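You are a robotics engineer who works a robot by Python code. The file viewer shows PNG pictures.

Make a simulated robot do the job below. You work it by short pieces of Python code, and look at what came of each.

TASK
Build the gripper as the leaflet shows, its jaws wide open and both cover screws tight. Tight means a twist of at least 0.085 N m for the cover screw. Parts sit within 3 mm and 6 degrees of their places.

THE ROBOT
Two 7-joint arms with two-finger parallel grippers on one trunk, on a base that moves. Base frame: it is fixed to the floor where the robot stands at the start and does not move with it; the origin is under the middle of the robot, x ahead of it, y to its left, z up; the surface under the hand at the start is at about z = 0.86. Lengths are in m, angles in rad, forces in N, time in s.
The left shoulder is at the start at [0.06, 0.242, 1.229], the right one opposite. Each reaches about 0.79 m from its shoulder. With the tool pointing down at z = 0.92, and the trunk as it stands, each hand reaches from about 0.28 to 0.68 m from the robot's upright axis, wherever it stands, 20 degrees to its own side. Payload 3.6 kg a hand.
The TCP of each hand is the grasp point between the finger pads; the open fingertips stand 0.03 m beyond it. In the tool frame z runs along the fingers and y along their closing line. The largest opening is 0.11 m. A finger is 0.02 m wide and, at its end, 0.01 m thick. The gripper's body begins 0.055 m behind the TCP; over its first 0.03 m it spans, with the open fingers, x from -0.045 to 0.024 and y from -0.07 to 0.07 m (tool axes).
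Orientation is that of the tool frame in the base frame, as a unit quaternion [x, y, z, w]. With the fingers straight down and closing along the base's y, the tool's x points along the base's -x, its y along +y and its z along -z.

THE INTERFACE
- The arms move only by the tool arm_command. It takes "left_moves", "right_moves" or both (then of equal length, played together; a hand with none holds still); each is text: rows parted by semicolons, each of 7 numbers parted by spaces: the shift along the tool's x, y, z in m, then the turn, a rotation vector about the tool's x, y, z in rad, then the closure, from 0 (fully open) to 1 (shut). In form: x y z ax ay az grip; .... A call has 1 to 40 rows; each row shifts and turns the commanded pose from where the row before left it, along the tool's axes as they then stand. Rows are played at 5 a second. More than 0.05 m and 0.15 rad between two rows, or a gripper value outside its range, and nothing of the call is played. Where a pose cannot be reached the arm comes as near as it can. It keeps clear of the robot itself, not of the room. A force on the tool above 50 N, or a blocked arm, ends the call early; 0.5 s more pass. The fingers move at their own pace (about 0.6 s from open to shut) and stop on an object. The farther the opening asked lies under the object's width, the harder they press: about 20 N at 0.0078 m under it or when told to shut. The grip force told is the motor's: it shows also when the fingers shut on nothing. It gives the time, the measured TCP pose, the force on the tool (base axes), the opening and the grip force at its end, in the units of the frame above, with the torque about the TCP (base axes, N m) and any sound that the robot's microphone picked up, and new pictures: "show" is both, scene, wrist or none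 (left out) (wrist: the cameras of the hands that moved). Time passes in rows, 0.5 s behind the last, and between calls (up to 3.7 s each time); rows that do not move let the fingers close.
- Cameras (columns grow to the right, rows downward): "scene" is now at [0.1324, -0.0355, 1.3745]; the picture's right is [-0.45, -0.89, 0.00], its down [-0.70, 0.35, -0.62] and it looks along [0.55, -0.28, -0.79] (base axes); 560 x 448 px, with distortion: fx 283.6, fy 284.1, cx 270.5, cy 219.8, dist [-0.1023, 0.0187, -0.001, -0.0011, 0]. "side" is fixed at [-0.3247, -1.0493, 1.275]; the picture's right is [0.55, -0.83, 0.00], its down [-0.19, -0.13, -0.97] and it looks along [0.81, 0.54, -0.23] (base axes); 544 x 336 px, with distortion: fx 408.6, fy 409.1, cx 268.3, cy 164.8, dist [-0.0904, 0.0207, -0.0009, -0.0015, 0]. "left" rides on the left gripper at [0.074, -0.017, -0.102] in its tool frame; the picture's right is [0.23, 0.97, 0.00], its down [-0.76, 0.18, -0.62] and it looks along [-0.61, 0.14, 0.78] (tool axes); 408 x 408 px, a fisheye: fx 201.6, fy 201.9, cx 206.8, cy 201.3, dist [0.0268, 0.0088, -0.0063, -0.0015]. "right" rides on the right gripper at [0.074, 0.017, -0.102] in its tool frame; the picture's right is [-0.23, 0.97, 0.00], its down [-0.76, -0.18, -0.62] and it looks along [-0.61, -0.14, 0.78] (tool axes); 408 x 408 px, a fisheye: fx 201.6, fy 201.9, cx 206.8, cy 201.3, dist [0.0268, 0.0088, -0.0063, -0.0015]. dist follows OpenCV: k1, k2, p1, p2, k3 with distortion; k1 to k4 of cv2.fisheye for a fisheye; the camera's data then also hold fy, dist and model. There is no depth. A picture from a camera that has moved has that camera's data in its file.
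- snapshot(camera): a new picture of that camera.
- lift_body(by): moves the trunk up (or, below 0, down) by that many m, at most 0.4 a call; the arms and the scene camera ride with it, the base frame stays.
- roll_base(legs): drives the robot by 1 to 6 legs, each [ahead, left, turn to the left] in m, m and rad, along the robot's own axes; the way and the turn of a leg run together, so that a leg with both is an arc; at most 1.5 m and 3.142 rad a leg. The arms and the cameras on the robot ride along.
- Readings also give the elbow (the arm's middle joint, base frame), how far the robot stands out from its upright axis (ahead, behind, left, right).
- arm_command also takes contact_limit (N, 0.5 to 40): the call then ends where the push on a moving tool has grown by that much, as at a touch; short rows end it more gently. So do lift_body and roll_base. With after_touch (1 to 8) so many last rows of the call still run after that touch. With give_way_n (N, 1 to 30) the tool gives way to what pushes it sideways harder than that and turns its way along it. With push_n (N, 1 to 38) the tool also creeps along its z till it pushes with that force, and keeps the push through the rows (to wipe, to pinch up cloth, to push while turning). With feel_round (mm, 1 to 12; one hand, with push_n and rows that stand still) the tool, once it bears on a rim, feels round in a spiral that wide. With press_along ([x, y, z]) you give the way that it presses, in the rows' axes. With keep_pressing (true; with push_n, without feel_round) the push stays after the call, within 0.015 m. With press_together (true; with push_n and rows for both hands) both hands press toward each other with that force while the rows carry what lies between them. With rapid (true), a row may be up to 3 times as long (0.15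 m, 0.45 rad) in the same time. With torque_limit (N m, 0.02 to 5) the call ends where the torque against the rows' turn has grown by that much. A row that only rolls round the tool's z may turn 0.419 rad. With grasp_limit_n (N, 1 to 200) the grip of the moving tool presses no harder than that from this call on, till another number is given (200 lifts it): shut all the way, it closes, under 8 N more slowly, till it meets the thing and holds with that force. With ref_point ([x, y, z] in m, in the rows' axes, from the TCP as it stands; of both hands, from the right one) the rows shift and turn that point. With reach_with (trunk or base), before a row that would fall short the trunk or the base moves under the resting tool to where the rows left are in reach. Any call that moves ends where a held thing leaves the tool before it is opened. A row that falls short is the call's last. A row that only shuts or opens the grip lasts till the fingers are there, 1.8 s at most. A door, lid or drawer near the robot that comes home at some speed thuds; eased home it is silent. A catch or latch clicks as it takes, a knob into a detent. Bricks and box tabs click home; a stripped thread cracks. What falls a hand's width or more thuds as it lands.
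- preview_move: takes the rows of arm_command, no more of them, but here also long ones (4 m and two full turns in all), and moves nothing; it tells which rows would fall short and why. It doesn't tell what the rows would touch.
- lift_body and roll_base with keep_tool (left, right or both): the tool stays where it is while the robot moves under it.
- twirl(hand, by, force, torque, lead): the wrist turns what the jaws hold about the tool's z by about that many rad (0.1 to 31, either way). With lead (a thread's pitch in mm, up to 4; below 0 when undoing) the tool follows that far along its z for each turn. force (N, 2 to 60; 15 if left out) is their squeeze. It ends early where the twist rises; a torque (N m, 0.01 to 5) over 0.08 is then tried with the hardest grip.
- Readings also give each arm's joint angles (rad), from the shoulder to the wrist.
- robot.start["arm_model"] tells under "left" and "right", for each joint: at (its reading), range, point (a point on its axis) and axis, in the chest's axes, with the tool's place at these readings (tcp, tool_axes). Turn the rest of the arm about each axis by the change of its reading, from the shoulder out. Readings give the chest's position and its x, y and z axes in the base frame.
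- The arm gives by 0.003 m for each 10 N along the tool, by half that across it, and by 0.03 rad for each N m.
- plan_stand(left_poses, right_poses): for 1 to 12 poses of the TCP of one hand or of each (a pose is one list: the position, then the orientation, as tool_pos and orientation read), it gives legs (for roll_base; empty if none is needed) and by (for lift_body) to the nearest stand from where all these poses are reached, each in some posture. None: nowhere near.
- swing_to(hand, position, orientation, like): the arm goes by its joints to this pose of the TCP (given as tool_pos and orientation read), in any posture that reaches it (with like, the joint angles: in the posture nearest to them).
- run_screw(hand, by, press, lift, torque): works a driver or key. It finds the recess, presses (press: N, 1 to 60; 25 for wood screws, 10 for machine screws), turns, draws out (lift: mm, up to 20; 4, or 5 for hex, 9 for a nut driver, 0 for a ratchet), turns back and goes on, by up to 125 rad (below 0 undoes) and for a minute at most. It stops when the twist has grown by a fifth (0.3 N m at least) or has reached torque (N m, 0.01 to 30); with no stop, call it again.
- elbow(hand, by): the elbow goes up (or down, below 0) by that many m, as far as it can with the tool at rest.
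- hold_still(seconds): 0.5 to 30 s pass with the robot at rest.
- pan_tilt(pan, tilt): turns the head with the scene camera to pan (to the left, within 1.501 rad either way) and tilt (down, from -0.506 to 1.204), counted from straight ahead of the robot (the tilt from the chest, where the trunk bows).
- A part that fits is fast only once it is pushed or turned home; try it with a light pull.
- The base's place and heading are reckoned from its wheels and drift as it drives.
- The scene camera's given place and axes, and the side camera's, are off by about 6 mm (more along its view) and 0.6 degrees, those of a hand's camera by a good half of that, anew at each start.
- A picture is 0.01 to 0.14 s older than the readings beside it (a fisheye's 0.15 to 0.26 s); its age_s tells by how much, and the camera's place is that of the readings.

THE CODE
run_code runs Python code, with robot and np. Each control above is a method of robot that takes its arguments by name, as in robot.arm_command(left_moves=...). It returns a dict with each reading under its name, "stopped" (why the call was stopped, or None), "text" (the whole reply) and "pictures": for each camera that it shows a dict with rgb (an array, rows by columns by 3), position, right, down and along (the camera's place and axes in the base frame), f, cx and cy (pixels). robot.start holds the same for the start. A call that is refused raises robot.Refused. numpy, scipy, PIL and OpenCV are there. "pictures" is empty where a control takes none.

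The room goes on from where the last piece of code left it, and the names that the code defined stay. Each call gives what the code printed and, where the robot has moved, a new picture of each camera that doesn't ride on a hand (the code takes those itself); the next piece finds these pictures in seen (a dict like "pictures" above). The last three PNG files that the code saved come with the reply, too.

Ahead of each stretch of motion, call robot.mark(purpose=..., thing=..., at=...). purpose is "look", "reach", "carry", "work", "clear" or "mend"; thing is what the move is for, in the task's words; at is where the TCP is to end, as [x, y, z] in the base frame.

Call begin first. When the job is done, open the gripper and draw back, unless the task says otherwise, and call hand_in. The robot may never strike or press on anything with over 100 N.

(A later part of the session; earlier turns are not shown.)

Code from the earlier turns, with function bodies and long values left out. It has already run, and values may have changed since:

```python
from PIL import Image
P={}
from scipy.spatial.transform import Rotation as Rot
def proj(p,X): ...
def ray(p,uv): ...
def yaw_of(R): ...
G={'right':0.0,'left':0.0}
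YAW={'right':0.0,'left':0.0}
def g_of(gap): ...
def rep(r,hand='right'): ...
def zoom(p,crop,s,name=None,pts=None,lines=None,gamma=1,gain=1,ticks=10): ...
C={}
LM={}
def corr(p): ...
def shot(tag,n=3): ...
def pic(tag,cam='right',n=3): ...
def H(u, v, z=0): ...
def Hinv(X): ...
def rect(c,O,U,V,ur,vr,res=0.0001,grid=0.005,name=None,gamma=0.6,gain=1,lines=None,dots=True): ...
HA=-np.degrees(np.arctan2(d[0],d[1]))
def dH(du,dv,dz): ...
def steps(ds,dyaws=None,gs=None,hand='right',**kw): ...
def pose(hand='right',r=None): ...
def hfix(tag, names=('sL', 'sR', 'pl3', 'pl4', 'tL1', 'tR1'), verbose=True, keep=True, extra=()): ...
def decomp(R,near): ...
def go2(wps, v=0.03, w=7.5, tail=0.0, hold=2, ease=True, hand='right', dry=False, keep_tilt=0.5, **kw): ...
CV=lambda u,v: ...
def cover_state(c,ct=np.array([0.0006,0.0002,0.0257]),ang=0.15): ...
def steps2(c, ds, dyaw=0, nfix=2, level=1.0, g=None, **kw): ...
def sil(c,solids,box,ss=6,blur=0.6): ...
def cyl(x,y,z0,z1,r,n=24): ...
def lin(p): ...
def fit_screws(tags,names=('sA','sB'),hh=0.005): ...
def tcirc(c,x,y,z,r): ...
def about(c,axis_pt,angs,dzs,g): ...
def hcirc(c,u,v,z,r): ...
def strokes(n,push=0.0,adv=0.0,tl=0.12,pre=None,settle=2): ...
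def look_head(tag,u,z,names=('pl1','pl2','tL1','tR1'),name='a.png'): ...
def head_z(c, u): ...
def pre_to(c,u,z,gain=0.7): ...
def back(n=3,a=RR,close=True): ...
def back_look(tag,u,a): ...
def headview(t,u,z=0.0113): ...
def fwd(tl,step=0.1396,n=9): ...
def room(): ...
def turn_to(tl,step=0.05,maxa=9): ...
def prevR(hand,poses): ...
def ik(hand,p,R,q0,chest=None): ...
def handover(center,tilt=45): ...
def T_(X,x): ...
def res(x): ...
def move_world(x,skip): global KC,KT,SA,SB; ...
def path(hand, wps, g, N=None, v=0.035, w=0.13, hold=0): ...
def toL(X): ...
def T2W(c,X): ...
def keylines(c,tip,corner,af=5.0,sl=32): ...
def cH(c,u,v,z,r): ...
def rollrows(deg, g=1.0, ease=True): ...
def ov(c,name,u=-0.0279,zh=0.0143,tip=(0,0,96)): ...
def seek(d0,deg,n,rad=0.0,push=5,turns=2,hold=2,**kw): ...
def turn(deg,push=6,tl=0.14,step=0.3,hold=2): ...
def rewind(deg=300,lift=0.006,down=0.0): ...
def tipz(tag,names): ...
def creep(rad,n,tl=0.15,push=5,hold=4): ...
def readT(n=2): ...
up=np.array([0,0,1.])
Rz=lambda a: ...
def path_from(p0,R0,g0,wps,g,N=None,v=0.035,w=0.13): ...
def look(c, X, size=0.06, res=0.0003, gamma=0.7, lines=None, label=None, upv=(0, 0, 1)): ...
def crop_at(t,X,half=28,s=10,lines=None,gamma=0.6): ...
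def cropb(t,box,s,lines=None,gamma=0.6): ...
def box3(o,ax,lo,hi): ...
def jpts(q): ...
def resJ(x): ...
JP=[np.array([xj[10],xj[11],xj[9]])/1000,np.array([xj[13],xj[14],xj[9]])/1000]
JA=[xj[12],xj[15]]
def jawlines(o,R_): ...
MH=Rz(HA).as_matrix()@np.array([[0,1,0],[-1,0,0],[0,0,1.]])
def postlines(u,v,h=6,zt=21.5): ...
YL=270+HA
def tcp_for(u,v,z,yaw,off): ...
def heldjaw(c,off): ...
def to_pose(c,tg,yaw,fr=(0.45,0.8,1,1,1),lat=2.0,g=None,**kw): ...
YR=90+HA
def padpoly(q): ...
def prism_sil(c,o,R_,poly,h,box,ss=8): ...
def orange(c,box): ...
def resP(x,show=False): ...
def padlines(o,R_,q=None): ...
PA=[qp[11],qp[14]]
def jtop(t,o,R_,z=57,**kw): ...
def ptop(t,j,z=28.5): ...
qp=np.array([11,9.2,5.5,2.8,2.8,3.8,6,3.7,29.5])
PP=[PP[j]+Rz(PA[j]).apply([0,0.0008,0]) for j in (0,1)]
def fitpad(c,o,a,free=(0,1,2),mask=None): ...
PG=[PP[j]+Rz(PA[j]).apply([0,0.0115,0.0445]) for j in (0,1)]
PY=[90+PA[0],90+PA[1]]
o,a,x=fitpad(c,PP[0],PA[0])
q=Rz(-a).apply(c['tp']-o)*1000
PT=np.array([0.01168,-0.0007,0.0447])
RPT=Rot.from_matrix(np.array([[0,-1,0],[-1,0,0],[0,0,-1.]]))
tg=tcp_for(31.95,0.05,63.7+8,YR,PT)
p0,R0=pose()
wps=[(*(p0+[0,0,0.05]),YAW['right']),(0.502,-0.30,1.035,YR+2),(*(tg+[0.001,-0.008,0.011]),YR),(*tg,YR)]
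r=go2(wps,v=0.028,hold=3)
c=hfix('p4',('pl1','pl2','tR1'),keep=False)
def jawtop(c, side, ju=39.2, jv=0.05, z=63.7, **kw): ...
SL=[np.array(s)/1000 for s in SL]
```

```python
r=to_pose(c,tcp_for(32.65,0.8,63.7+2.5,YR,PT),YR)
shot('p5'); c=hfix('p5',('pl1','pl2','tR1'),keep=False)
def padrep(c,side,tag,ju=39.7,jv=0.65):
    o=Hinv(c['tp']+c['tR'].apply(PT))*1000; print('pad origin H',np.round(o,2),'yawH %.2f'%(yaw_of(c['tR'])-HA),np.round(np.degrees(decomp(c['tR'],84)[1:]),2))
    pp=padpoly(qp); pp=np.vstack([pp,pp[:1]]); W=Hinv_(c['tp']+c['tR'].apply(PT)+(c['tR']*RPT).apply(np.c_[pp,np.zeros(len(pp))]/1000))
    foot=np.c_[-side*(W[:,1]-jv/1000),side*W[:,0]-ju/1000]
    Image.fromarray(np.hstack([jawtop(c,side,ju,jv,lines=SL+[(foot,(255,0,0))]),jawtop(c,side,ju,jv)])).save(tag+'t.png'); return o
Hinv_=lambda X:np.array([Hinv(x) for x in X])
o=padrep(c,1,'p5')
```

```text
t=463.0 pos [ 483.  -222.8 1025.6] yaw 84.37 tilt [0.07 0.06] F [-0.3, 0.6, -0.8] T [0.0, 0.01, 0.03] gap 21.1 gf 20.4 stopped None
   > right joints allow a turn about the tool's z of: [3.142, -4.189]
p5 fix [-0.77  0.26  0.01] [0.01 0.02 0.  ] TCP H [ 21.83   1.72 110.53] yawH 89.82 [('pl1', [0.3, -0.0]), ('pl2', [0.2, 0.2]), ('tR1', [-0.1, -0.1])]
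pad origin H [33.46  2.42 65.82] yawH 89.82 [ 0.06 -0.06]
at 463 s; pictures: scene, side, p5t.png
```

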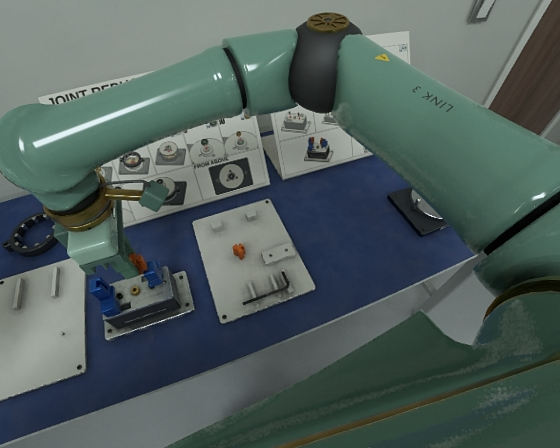

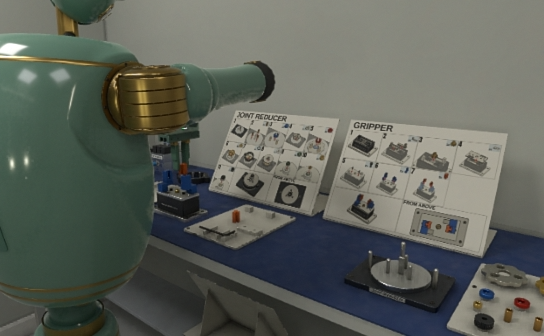

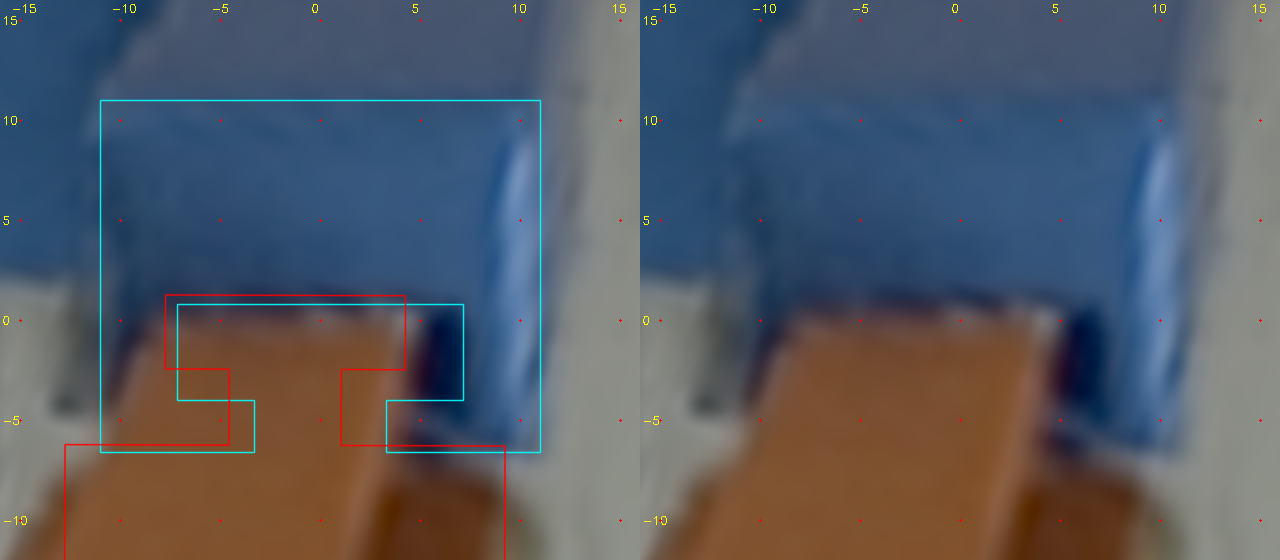

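```python
r=steps([dH(-0.45,-0.7,-0.2),dH(-0.25,-0.5,-0.2),dH(0,0,0),dH(0,0,0)])
shot('p6'); c=hfix('p6',('pl1','pl2','tR1'),keep=False); o=padrep(c,1,'p6')
```

```text
t=463.9 pos [ 481.7 -222.  1025.4] yaw 84.44 tilt [0.06 0.02] F [0.3, -1.0, 0.5] T [0.02, -0.04, 0.03] gap 21.1 gf 20.1 stopped None
   > right joints allow a turn about the tool's z of: [3.142, -4.189]
   moved [-1.26  0.87 -0.1 ] asked [-1.13  0.81 -0.4 ] H [ 21.27   1.18 110.42] yawH 89.88
p6 fix [-0.95 -0.01  0.03] [-0.    0.02  0.  ] TCP H [ 21.37   0.23 110.45] yawH 89.88 [('pl1', [0.2, -0.0]), ('pl2', [0.1, 0.1]), ('tR1', [-0.1, -0.1])]
pad origin H [33.04  0.93 65.75] yawH 89.88 [ 0.02 -0.03]
at 464 s; pictures: scene, side, p6t.png
```

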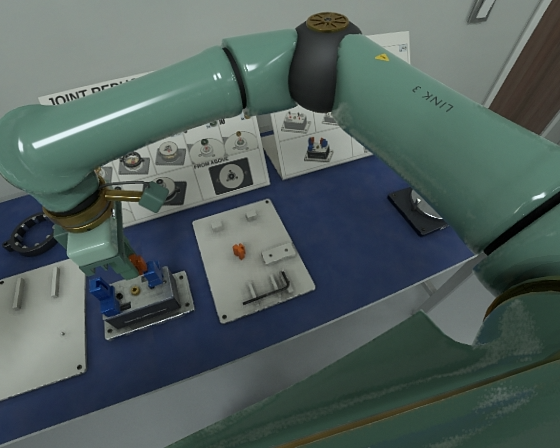

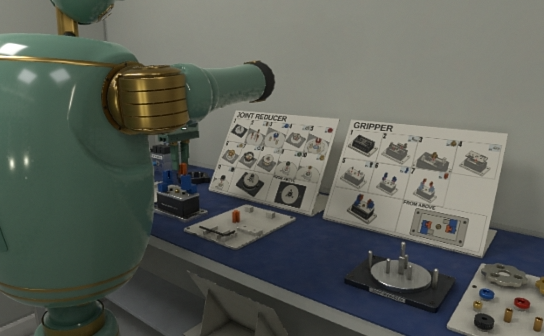

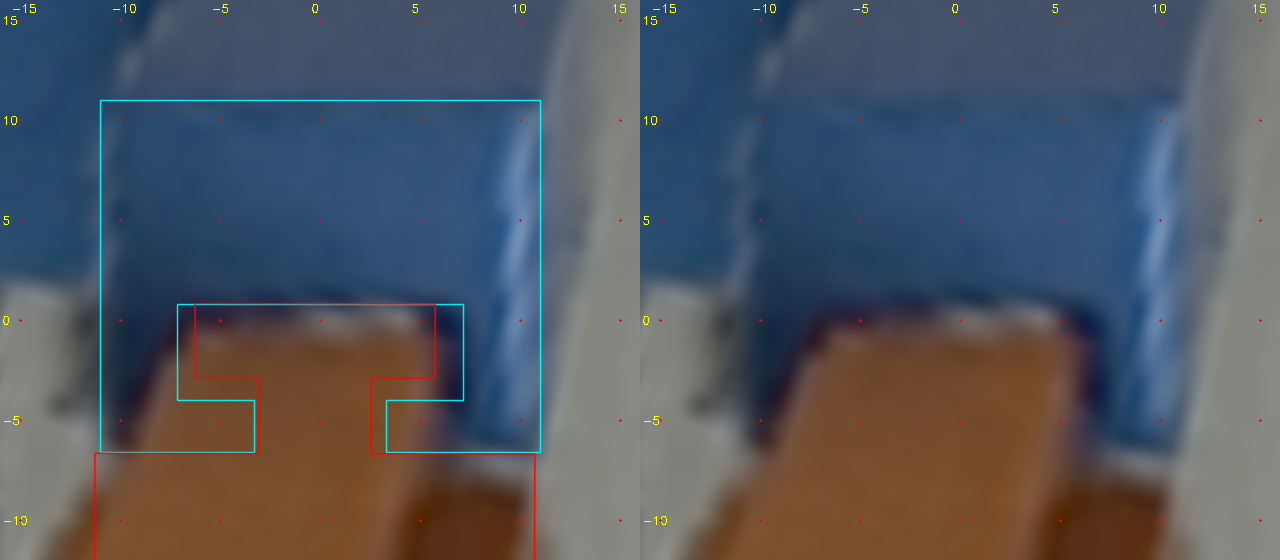

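```python
r=steps([dH(-0.3,0,-0.5)]+[dH(0,0,-0.8)]*5+[dH(0,0,-1.5)]*2+[dH(0,0,-2.5)]*7+[dH(0,0,-1.2)]*9,contact_limit=5)
shot('p7'); c=hfix('p7',('pl1','pl2','tR1'),keep=False); o=padrep(c,1,'p7')
Image.fromarray(np.hstack([cropb('p7',(170,125,230,200),10,lines=padlines(c['tp']+c['tR'].apply(PT),c['tR']*RPT)),cropb('p7',(170,125,230,200),10)])).save('p7z.png')
```

```text
t=467.9 pos [ 481.7 -220.5 1000.3] yaw 84.41 tilt [0.02 0.08] F [-1.0, 1.0, 0.6] T [0.0, 0.01, 0.03] gap 21.1 gf 20.3 stopped stopped in row 18 (right hand): the force on the tool changed by as much as was asked; the commanded pose now lies on the row's line, as far along as the tool got
   > right joints allow a turn about the tool's z of: [3.142, -4.014]
   > stopped in row 18 (right hand): the force on the tool changed by as much as was asked; the commanded pose now lies on the row's line, as far along as the tool got
   moved [ 2.000e-02  1.440e+00 -2.519e+01] asked [ 3.00e-02  3.00e-01 -3.58e+01] H [19.84  1.07 85.22] yawH 89.85
p7 fix [-1.09 -0.42  0.07] [-0.01  0.02 -0.  ] TCP H [2.036e+01 2.000e-02 8.529e+01] yawH 89.85 [('pl1', [0.1, -0.1]), ('pl2', [0.1, 0.0]), ('tR1', [0.1, -0.2])]
pad origin H [31.99  0.69 40.58] yawH 89.85 [0.07 0.  ]
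at 468 s; pictures: scene, side, p7t.png, p7z.png
```

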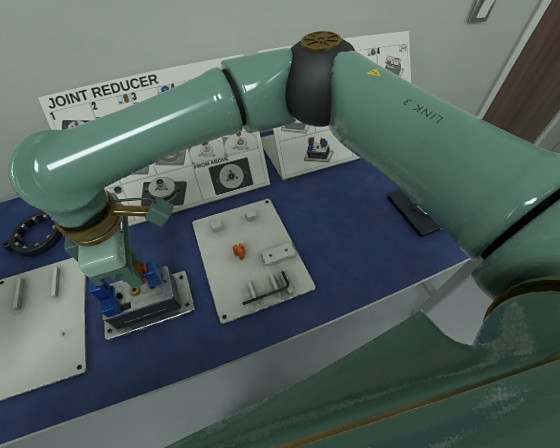

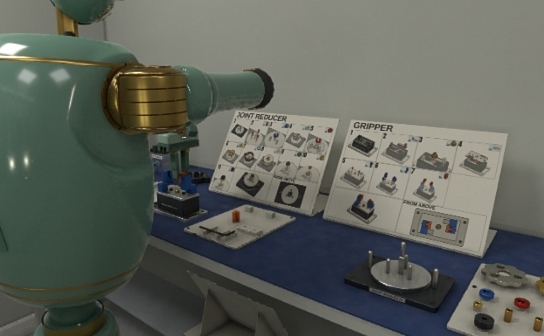

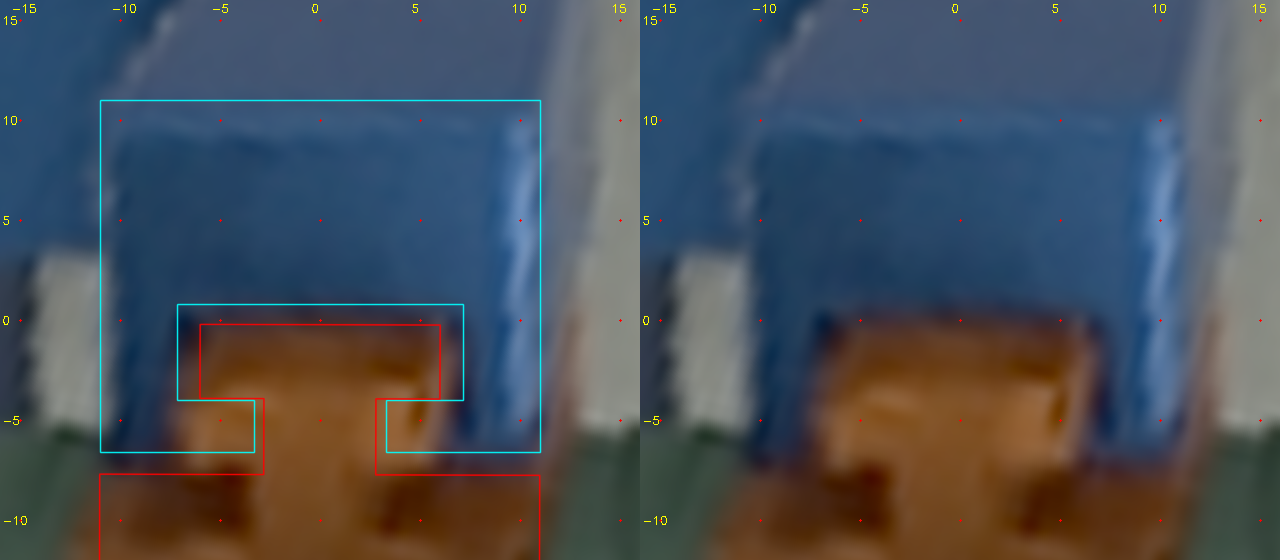

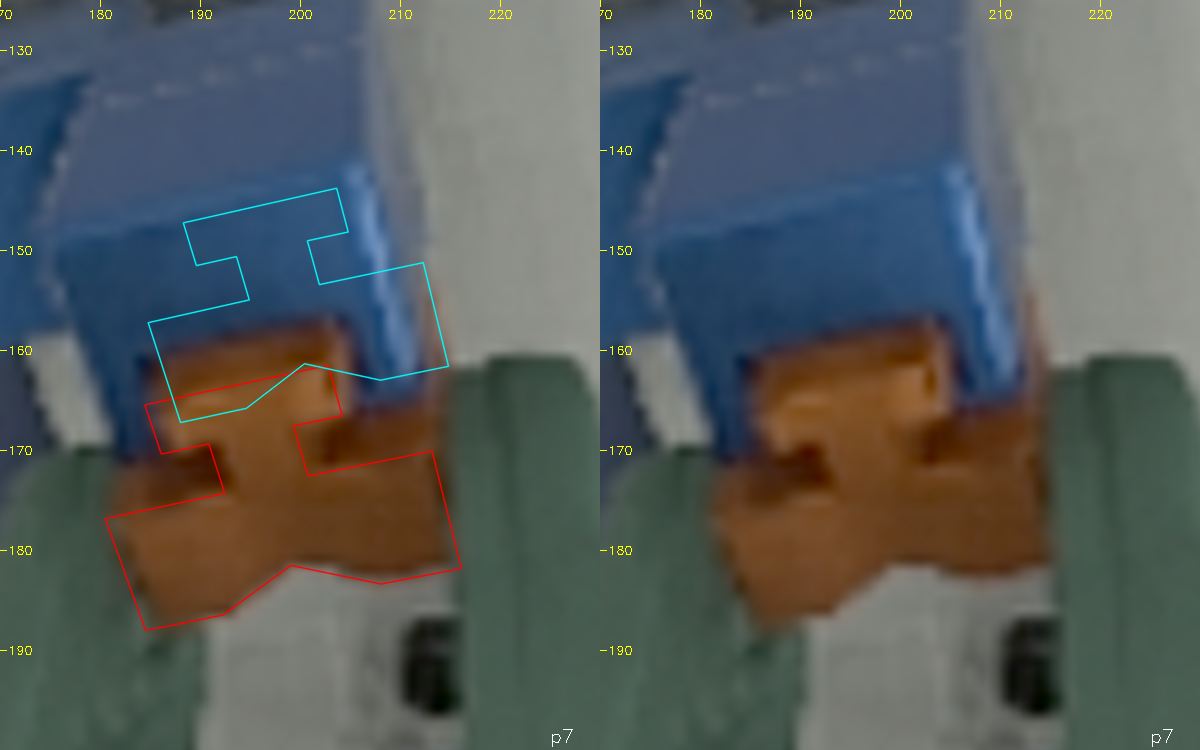

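```python
# slot floor height from the tray pictures: front face of jaw 1 rectified
def jfront(t,j):
    R_=Rz(JA[j]); O=JP[j]+R_.apply([0,-0.0066,0]); return rect(C[t],O,R_.apply([1,0,0]),np.array([0,0,1.]),(0.004,0.038),(0.018,0.062),res=0.0001,grid=0.005,gamma=0.6)
a=np.hstack([jfront('r27',0),jfront('r43',1),jfront('k1',1)])
s=pic('sk3','scene',n=5)
b=zoom(s,(296,128,346,170),10,None,gamma=0.9)
sd=pic('sd3','side',n=5); d=zoom(sd,(340,185,392,227),10,None,gamma=0.9)
Image.fromarray(np.vstack([a[:,:1020],np.hstack([b,d])[:,:1020]])).save('m.png')
```

```text
at 468 s; pictures: m.png
```

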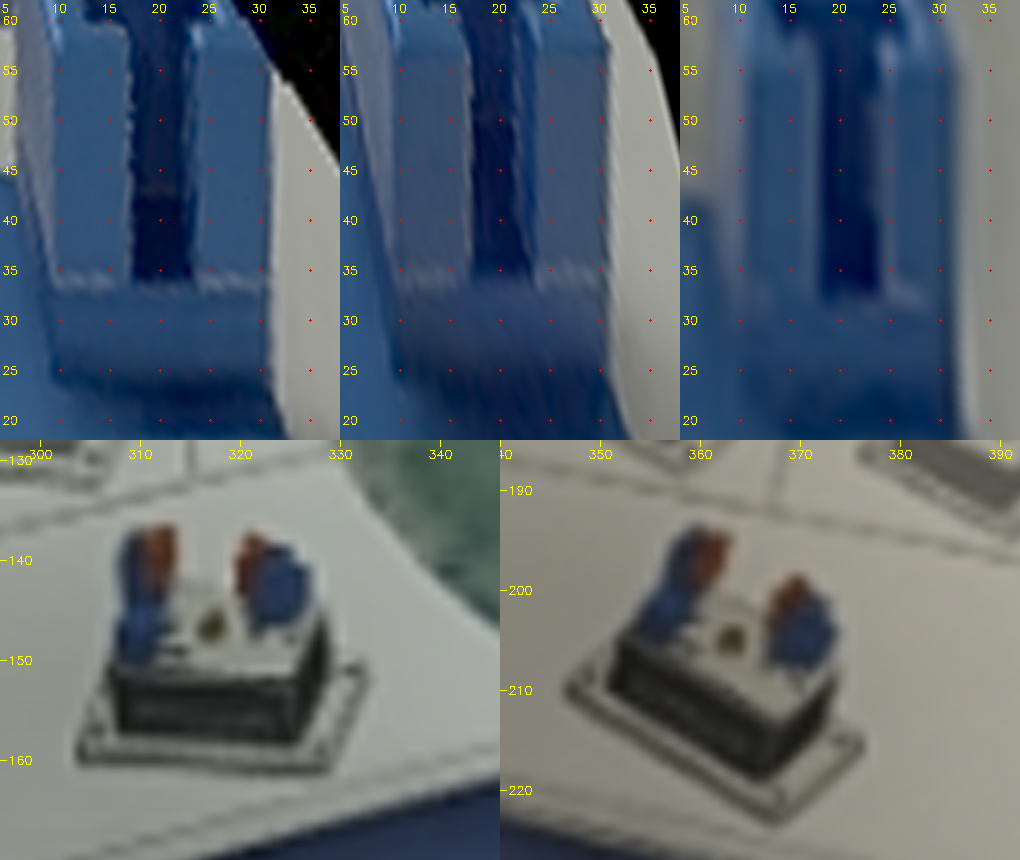

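```python
robot.mark(purpose='work',thing='right pad',at=(c['tp']-up*0.0005).tolist())
r=steps([dH(0,0,-0.8)]*8,contact_limit=10)
shot('p8'); c=hfix('p8',('pl1','pl2','tR1'),keep=False); o=padrep(c,1,'p8')
```

```text
t=470.0 pos [ 481.1 -221.2 1000.2] yaw 84.56 tilt [0.19 0.09] F [0.7, 0.6, 1.7] T [-0.02, -0.05, 0.07] gap 21.1 gf 20.1 stopped stopped in row 8 (right hand): the force on the tool changed by as much as was asked; the commanded pose now lies on the row's line, as far along as the tool got
   > right joints allow a turn about the tool's z of: [3.142, -4.189]
   > stopped in row 8 (right hand): the force on the tool changed by as much as was asked; the commanded pose now lies on the row's line, as far along as the tool got
   moved [-0.63 -0.65 -0.05] asked [ 0.   0.  -6.4] H [20.54  0.5  85.18] yawH 90.00
p8 fix [-1.56  0.01  0.09] [-0.    0.03 -0.01] TCP H [20.68 -1.06 85.27] yawH 89.99 [('pl1', [0.1, -0.0]), ('pl2', [0.1, -0.0]), ('tR1', [0.1, -0.1])]
pad origin H [32.28 -0.24 40.55] yawH 89.99 [ 0.08 -0.17]
at 470 s; pictures: scene, side, p8t.png
```

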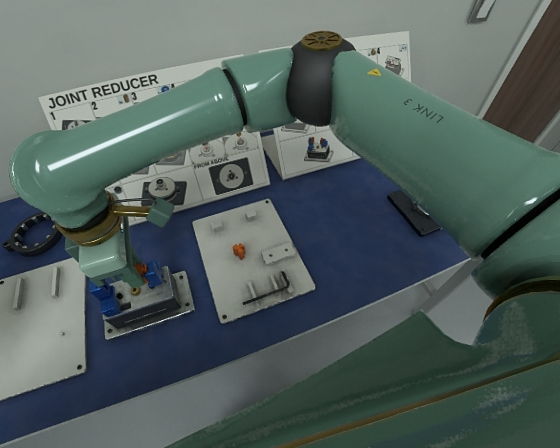

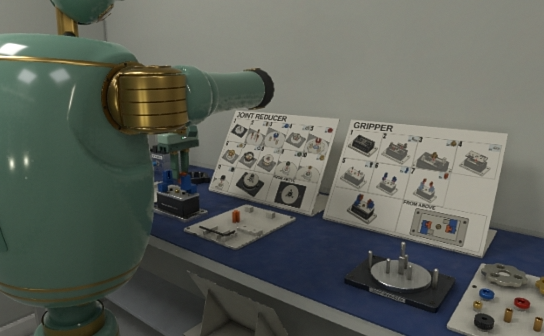

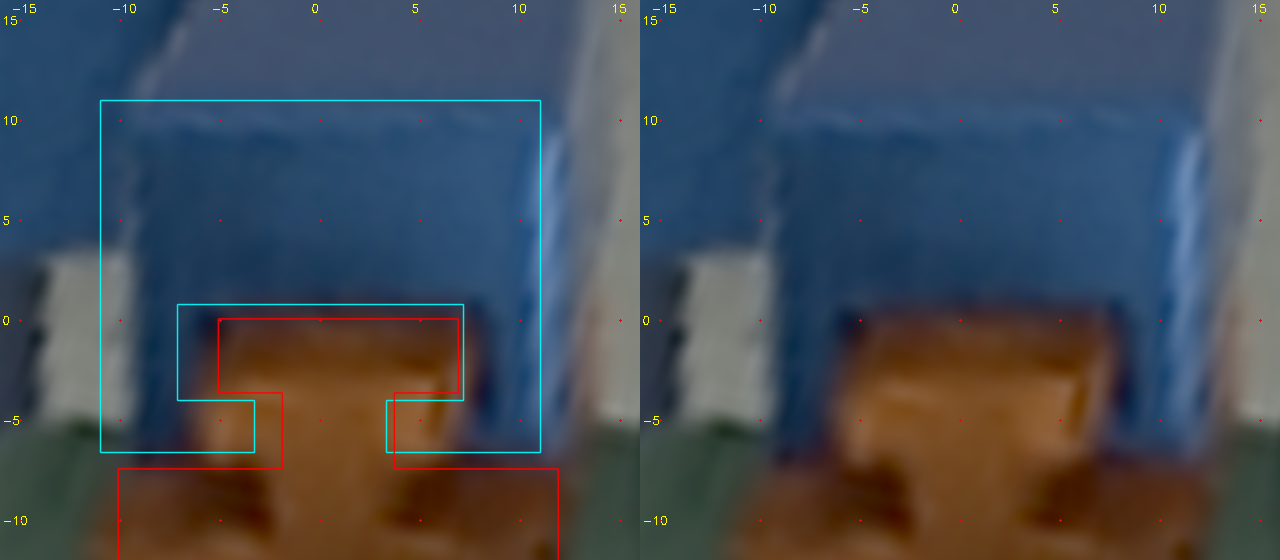

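```python
c1=C['j1']
def look_px(c,uv,size,res,dist=0.3,**kw): return look(c,c['position']+ray(c,uv)*dist,size,res,**kw)
a=look_px(c1,(352,185),0.13,0.00026,gamma=0.9)
Image.fromarray(a).save('m.png')
sd=P['sd3']; zoom(sd,(325,118,510,240),6,'m2.png',gamma=0.9,ticks=0)
```

```text
at 470 s; pictures: m.png, m2.png
```

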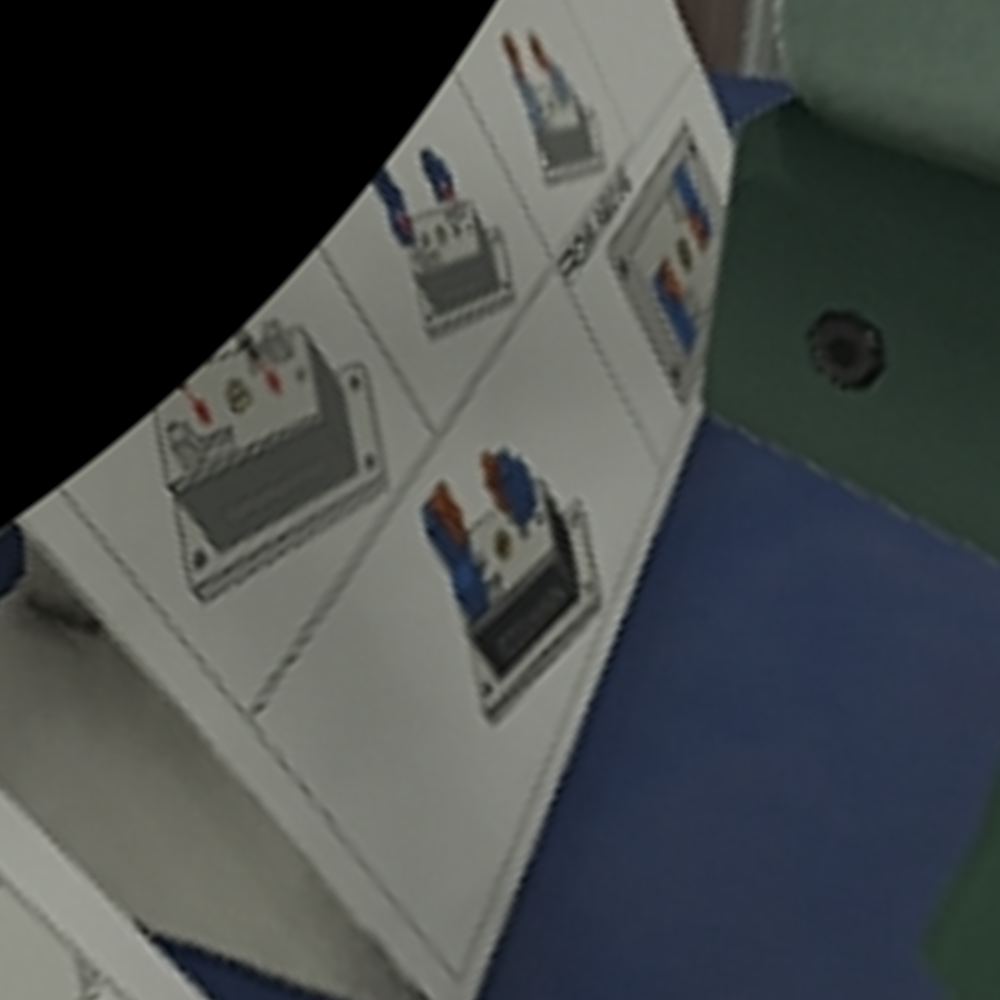

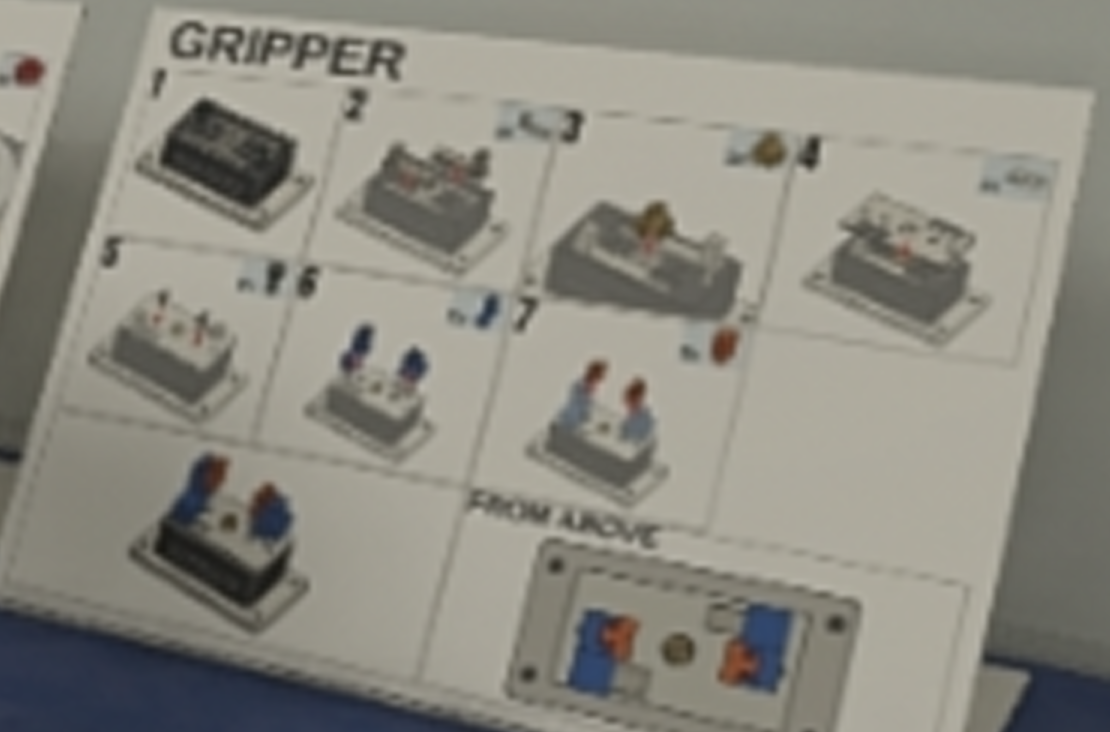

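```python
r=robot.arm_command(right_moves='; '.join(['0 0 0 0 0 0 1']*4),push_n=18); rep(r); print(r.get('right_mean force'))
shot('p9'); c=hfix('p9',('pl1','pl2','tR1'),keep=False); o=padrep(c,1,'p9')
Image.fromarray(np.hstack([cropb('p9',(170,125,230,200),10,lines=padlines(c['tp']+c['tR'].apply(PT),c['tR']*RPT)[:1]),cropb('p8',(170,125,230,200),10,lines=padlines(C['p8']['tp']+C['p8']['tR'].apply(PT),C['p8']['tR']*RPT)[:1])])).save('p9z.png')
```

```text
t=470.9 pos [ 479.9 -220.   999.9] yaw 84.47 tilt [ 0.36 -0.08] F [0.6, 1.9, 17.1] T [-0.16, 0.01, -0.01] gap 21.2 gf 19.9 stopped None
   > right joints allow a turn about the tool's z of: [3.142, -4.014]
[0.01, 1.89, 13.36]
p9 fix [-0.85 -0.5   0.  ] [-0.01  0.02 -0.  ] TCP H [20.12 -1.63 84.91] yawH 89.91 [('pl1', [0.2, -0.1]), ('pl2', [0.0, -0.0]), ('tR1', [-0.0, -0.1])]
pad origin H [31.85 -0.67 40.23] yawH 89.91 [-0.1  -0.34]
at 471 s; pictures: scene, side, p9t.png, p9z.png
```

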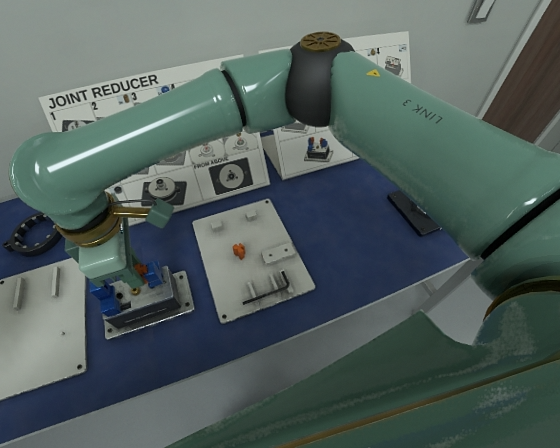

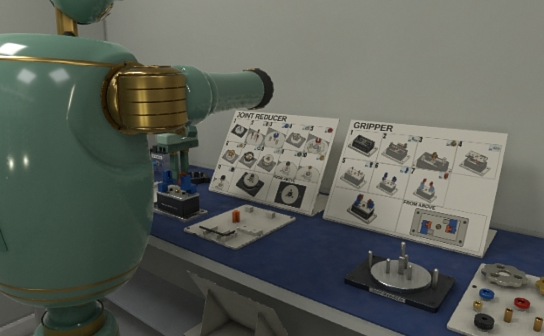

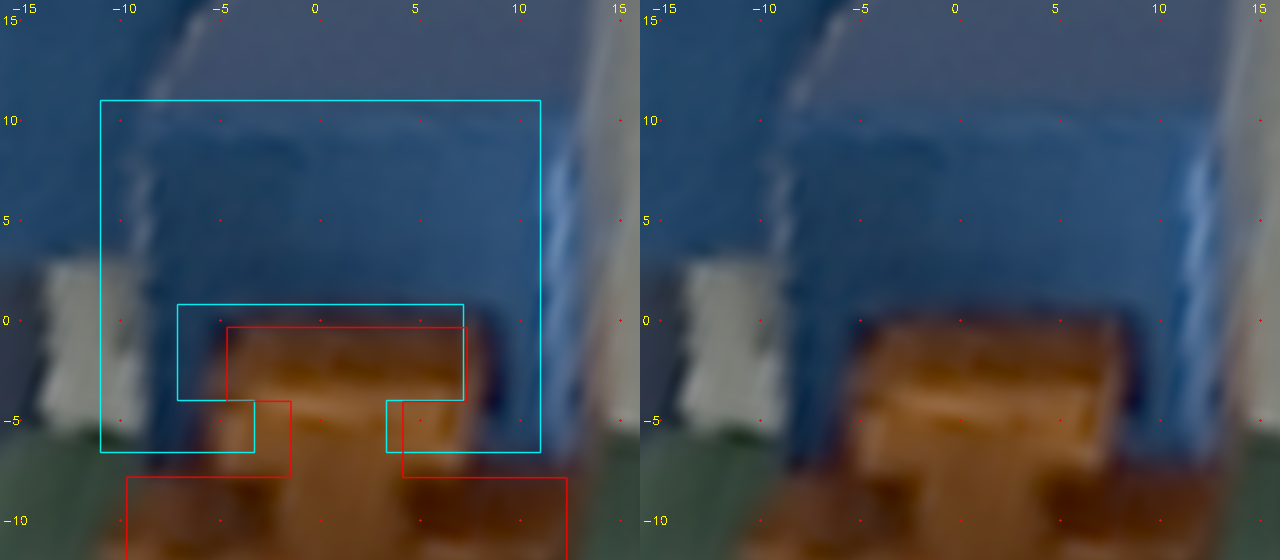

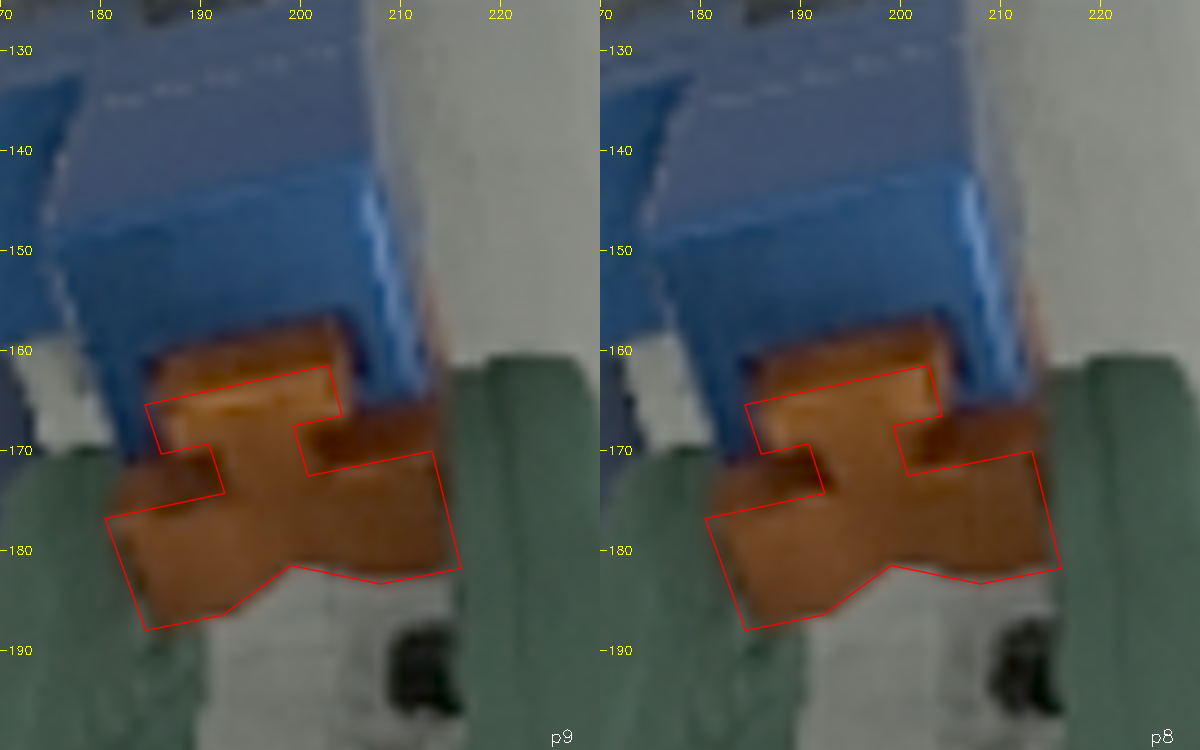

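```python
robot.mark(purpose='clear',thing='right pad',at=(c['tp']+up*0.03).tolist())
p0,R0=pose(); d=R0.inv().apply(dH(0.4,0.9,4.3))
r=robot.arm_command(right_moves='%.5f %.5f %.5f 0 0 0 1; 0 0 0 0 0 0 1; 0 0 0 0 0 0 %.4f'%(*d,g_of(0.034))); G['right']=g_of(0.034); rep(r)
shot('p10'); c=hfix('p10',('pl1','pl2','tR1'),keep=False); o=padrep(c,1,'p10')
robot.mark(purpose='reach',thing='left pad',at=PG[1].tolist())
p0,R0=pose()
wps=[(*(p0+[0,0,0.026]),YR),(*(p0+[0.006,-0.05,0.034]),YR+6),(*(PG[1]+[-0.002,0.015,0.08]),PY[1]-2),(*(PG[1]+up*0.028),PY[1])]
go2(wps,dry=True)
r=go2(wps,v=0.028,hold=3)
c=shot('p11'); zoom(c,(0,0,408,408),2.2,'p11.png',gamma=0.8,ticks=50,pts=[proj(c,LM[n]) for n in ('pl1','pl2','tR1','tR2','hA','hB')])
```

```text
t=471.9 pos [ 481.1 -222.1  997.3] yaw 84.40 tilt [-0.02  0.2 ] F [0.6, 0.1, 0.4] T [-0.03, -0.01, 0.01] gap 33.9 gf 0.1 stopped None
   > right joints allow a turn about the tool's z of: [3.142, -4.014]
p10 fix [-0.1  -0.18 -0.19] [-0.    0.    0.01] TCP H [21.7   0.48 82.07] yawH 89.85 [('pl1', [0.1, -0.1]), ('pl2', [0.2, 0.0]), ('tR1', [-0.2, -0.1])]
pad origin H [33.23  1.11 37.34] yawH 89.85 [0.19 0.03]
13 every row is in reach
t=475.0 pos [ 501.3 -389.9  939.6] yaw 110.16 tilt [-0.14 -0.19] F [0.5, 0.3, 0.6] T [0.05, 0.03, 0.03] gap 33.9 gf 0.1 stopped None
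   > right joints allow a turn about the tool's z of: [3.142, -3.142]
at 475 s; pictures: scene, side, p10t.png, p11.png
```

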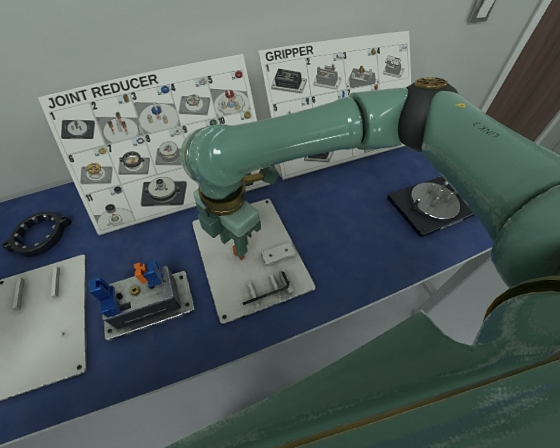

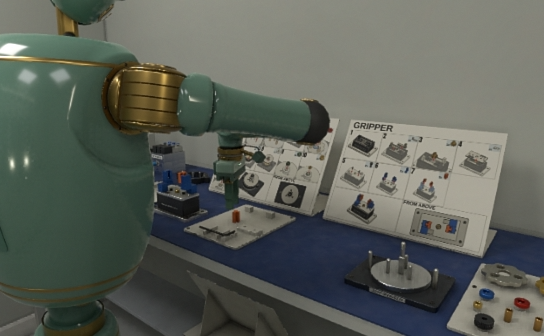

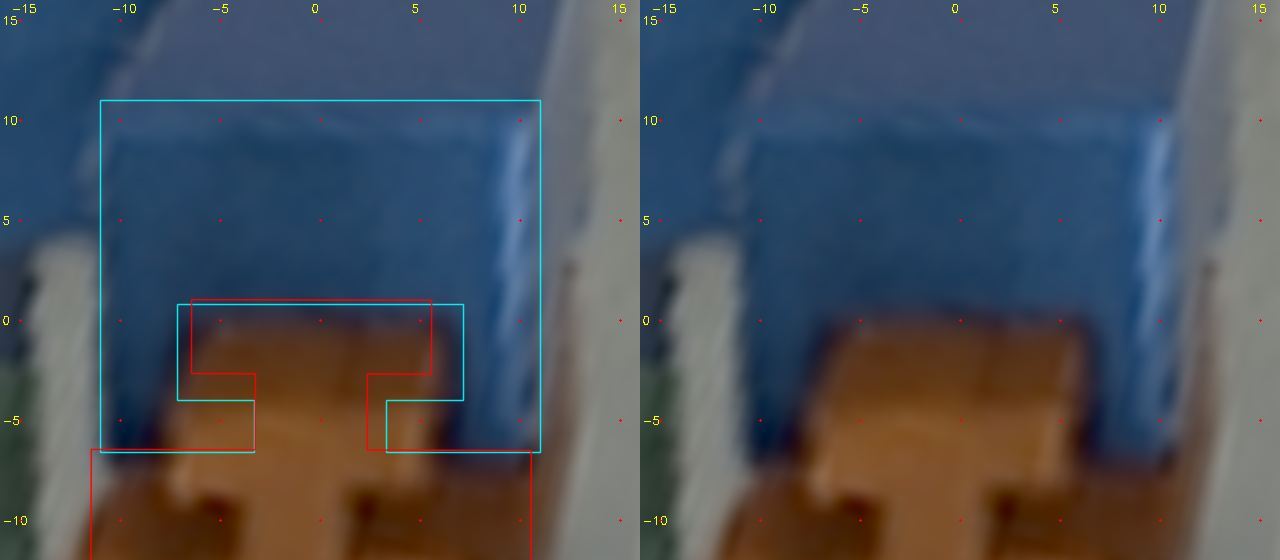

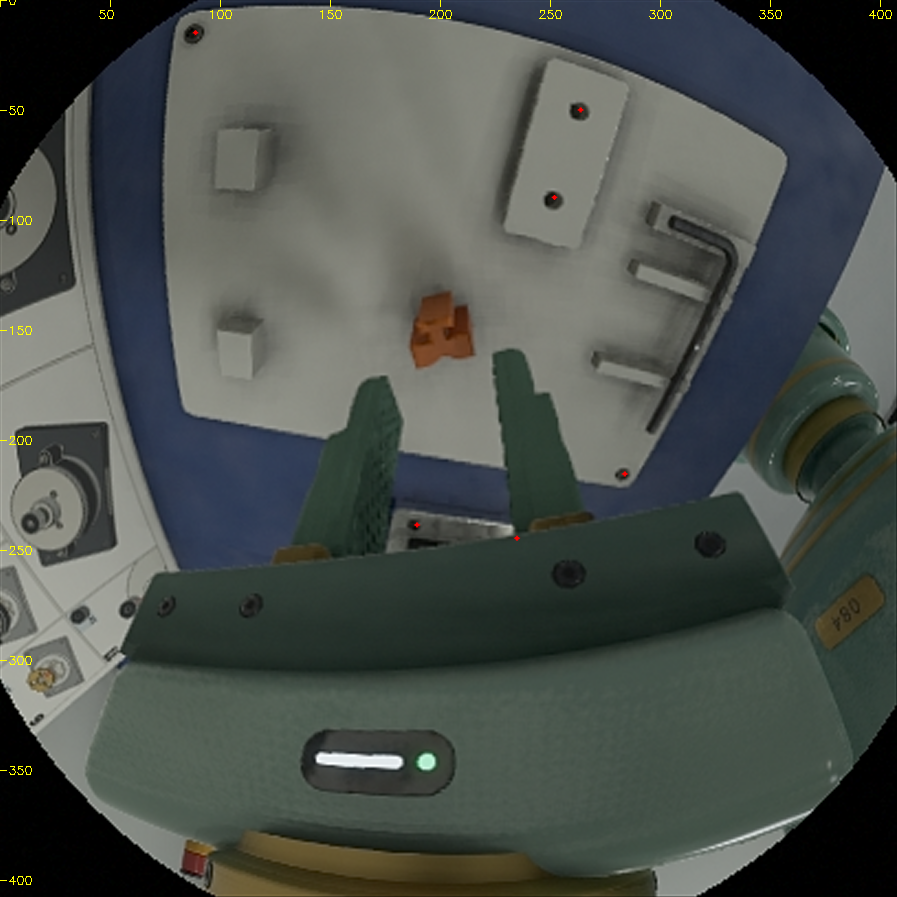

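```python
c=hfix('p11',('tR1','hA','hB','pl2'),keep=False)
PP[1],PA[1],x=fitpad(c,PP[1],PA[1]); print(np.round(PP[1]*1000,2),PA[1],np.round(x,2))
PG[1]=PP[1]+Rz(PA[1]).apply([0,0.0115,0.0445]); PY[1]=90+PA[1]-0.4
r=to_pose(c,PG[1],PY[1],fr=(0.15,0.45,0.75,0.93,1,1,1),g=g_of(0.031))
shot('p12'); c=hfix('p12',('tR1','hA','hB'),keep=False)
o,a,x=fitpad(c,PP[1],PA[1]); q=Rz(-a).apply(c['tp']-o)*1000; print('TCP in pad frame',np.round(q,2),'yaw',round(yaw_of(c['tR'])-a,2),np.round(x,2))
if abs(q[0])<1.6 and 10.8<q[1]<12.8:
    r=robot.arm_command(right_moves='0 0 0 0 0 0 %.4f; 0 0 0 0 0 0 1; 0 0 0 0 0 0 1'%g_of(0.024)); G['right']=1.0; rep(r)
    shot('p13'); c=hfix('p13',('tR1','hA','hB'),keep=False)
    o,a,x=fitpad(c,PP[1],PA[1]); PT2=c['tR'].inv().apply(o-c['tp']); print('pad origin in tool',np.round(PT2*1000,2),'yaw',round(yaw_of(c['tR'])-a,2))
    Image.fromarray(np.hstack([cropb('p13',(170,135,230,200),10,lines=padlines(c['tp']+c['tR'].apply(PT),c['tR']*RPT)),cropb('p3',(170,135,230,200),10,lines=padlines(C['p3']['tp']+C['p3']['tR'].apply(PT),C['p3']['tR']*RPT))])).save('p13z.png')
```

```text
p11 fix [-0.58 -0.86 -0.3 ] [-0.01  0.02  0.05] TCP H [187.55  36.1   24.25] yawH 115.65 [('tR1', [0.3, 0.4]), ('hA', [-0.2, -0.4]), ('hB', [-0.1, 0.1]), ('pl2', [0.8, -0.3])]
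[ 504.67 -401.39  865.  ] 20.754831621579925 [ 0.02 -0.42  0.34]
t=476.8 pos [ 499.6 -390.8  908.5] yaw 110.44 tilt [ 0.28 -0.06] F [0.2, 0.3, -1.3] T [-0.04, 0.0, 0.0] gap 32.1 gf 0.1 stopped None
   > right joints allow a turn about the tool's z of: [3.142, -2.967]
p12 fix [ 0.07 -0.34  0.35] [0.02 0.02 0.04] TCP H [187.97  35.08  -6.22] yawH 115.91 [('tR1', [1.2, 0.4]), ('hA', [-0.1, -0.7]), ('hB', [-0.2, 0.3])]
TCP in pad frame [-1.51 11.38 43.81] yaw 89.39 [0.5  0.2  0.33]
t=478.0 pos [ 499.6 -390.9  909. ] yaw 110.44 tilt [ 0.27 -0.06] F [0.6, 0.4, 2.2] T [0.02, -0.01, -0.01] gap 21.0 gf 20.2 stopped None
   > right joints allow a turn about the tool's z of: [3.142, -2.967]
p13 fix [0.12 0.04 0.58] [0.03 0.02 0.04] TCP H [187.68  35.09  -5.48] yawH 115.92 [('tR1', [1.5, 0.6]), ('hA', [-0.1, -0.5]), ('hB', [-0.3, 0.3])]
pad origin in tool [11.12 -0.8  44.58] yaw 89.18
at 478 s; pictures: scene, side, p13z.png
```

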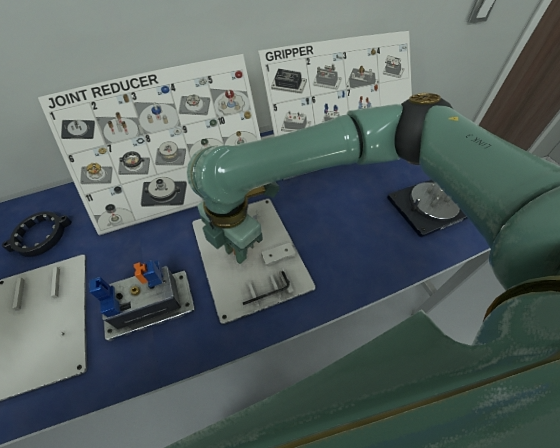

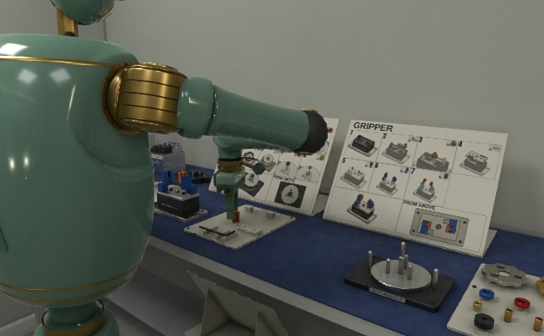

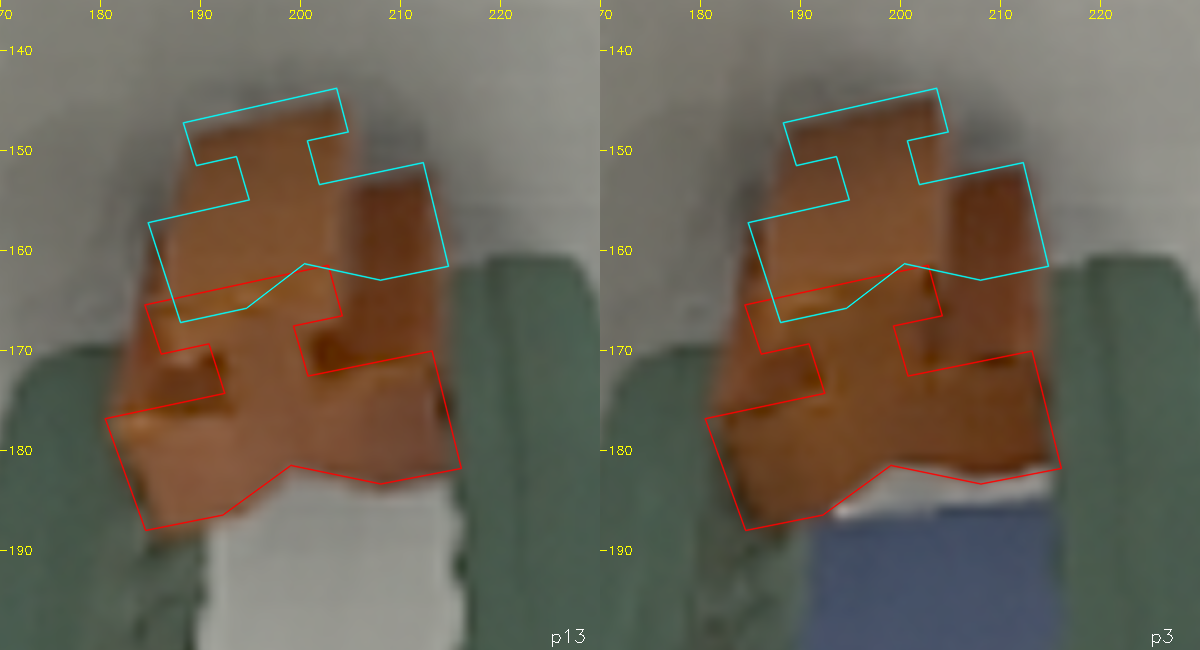

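```python
PT=np.array([0.01115,-0.0007,0.0445])
tg=tcp_for(-32.4,0.5,63.7+8,YL,PT)
robot.mark(purpose='carry',thing='left pad',at=tcp_for(-32.4,0.5,40.5,YL,PT).tolist())
p0,R0=pose()
wps=[(*(p0+[0,0,0.03]),YAW['right']+5),(0.495,-0.36,1.02,160),(0.486,-0.26,1.056,222),(*(tg+[0,-0.004,0.014]),YL),(*tg,YL)]
go2(wps,dry=True,w=8)
r=go2(wps,v=0.03,w=8,hold=4)
c=shot('p14'); zoom(c,(0,0,408,408),2.2,'p14.png',gamma=0.8,ticks=50,pts=[proj(c,LM[n]) for n in ('pl3','pl4','tL1')])
c=hfix('p14',('pl3','pl4','tL1'),keep=False); o=padrep(c,-1,'p14',ju=39.9,jv=0.5)
```

```text
33 every row is in reach
t=485.1 pos [ 486.1 -180.1 1030.3] yaw 264.63 tilt [-0.04  0.11] F [-0.9, 0.9, 0.7] T [0.02, -0.01, -0.02] gap 21.0 gf 19.8 stopped None
   > right joints allow a turn about the tool's z of: [6.109, -0.873]
p14 fix [-0.82 -0.12  0.01] [-0.    0.02  0.01] TCP H [-20.64   0.75 115.29] yawH -89.92 [('pl3', [-0.0, -0.1]), ('pl4', [-0.2, 0.1]), ('tL1', [-0.0, 0.0])]
pad origin H [-3.187e+01 -2.000e-02  7.081e+01] yawH -89.92 [0.11 0.06]
at 485 s; pictures: scene, side, p14.png, p14t.png
```

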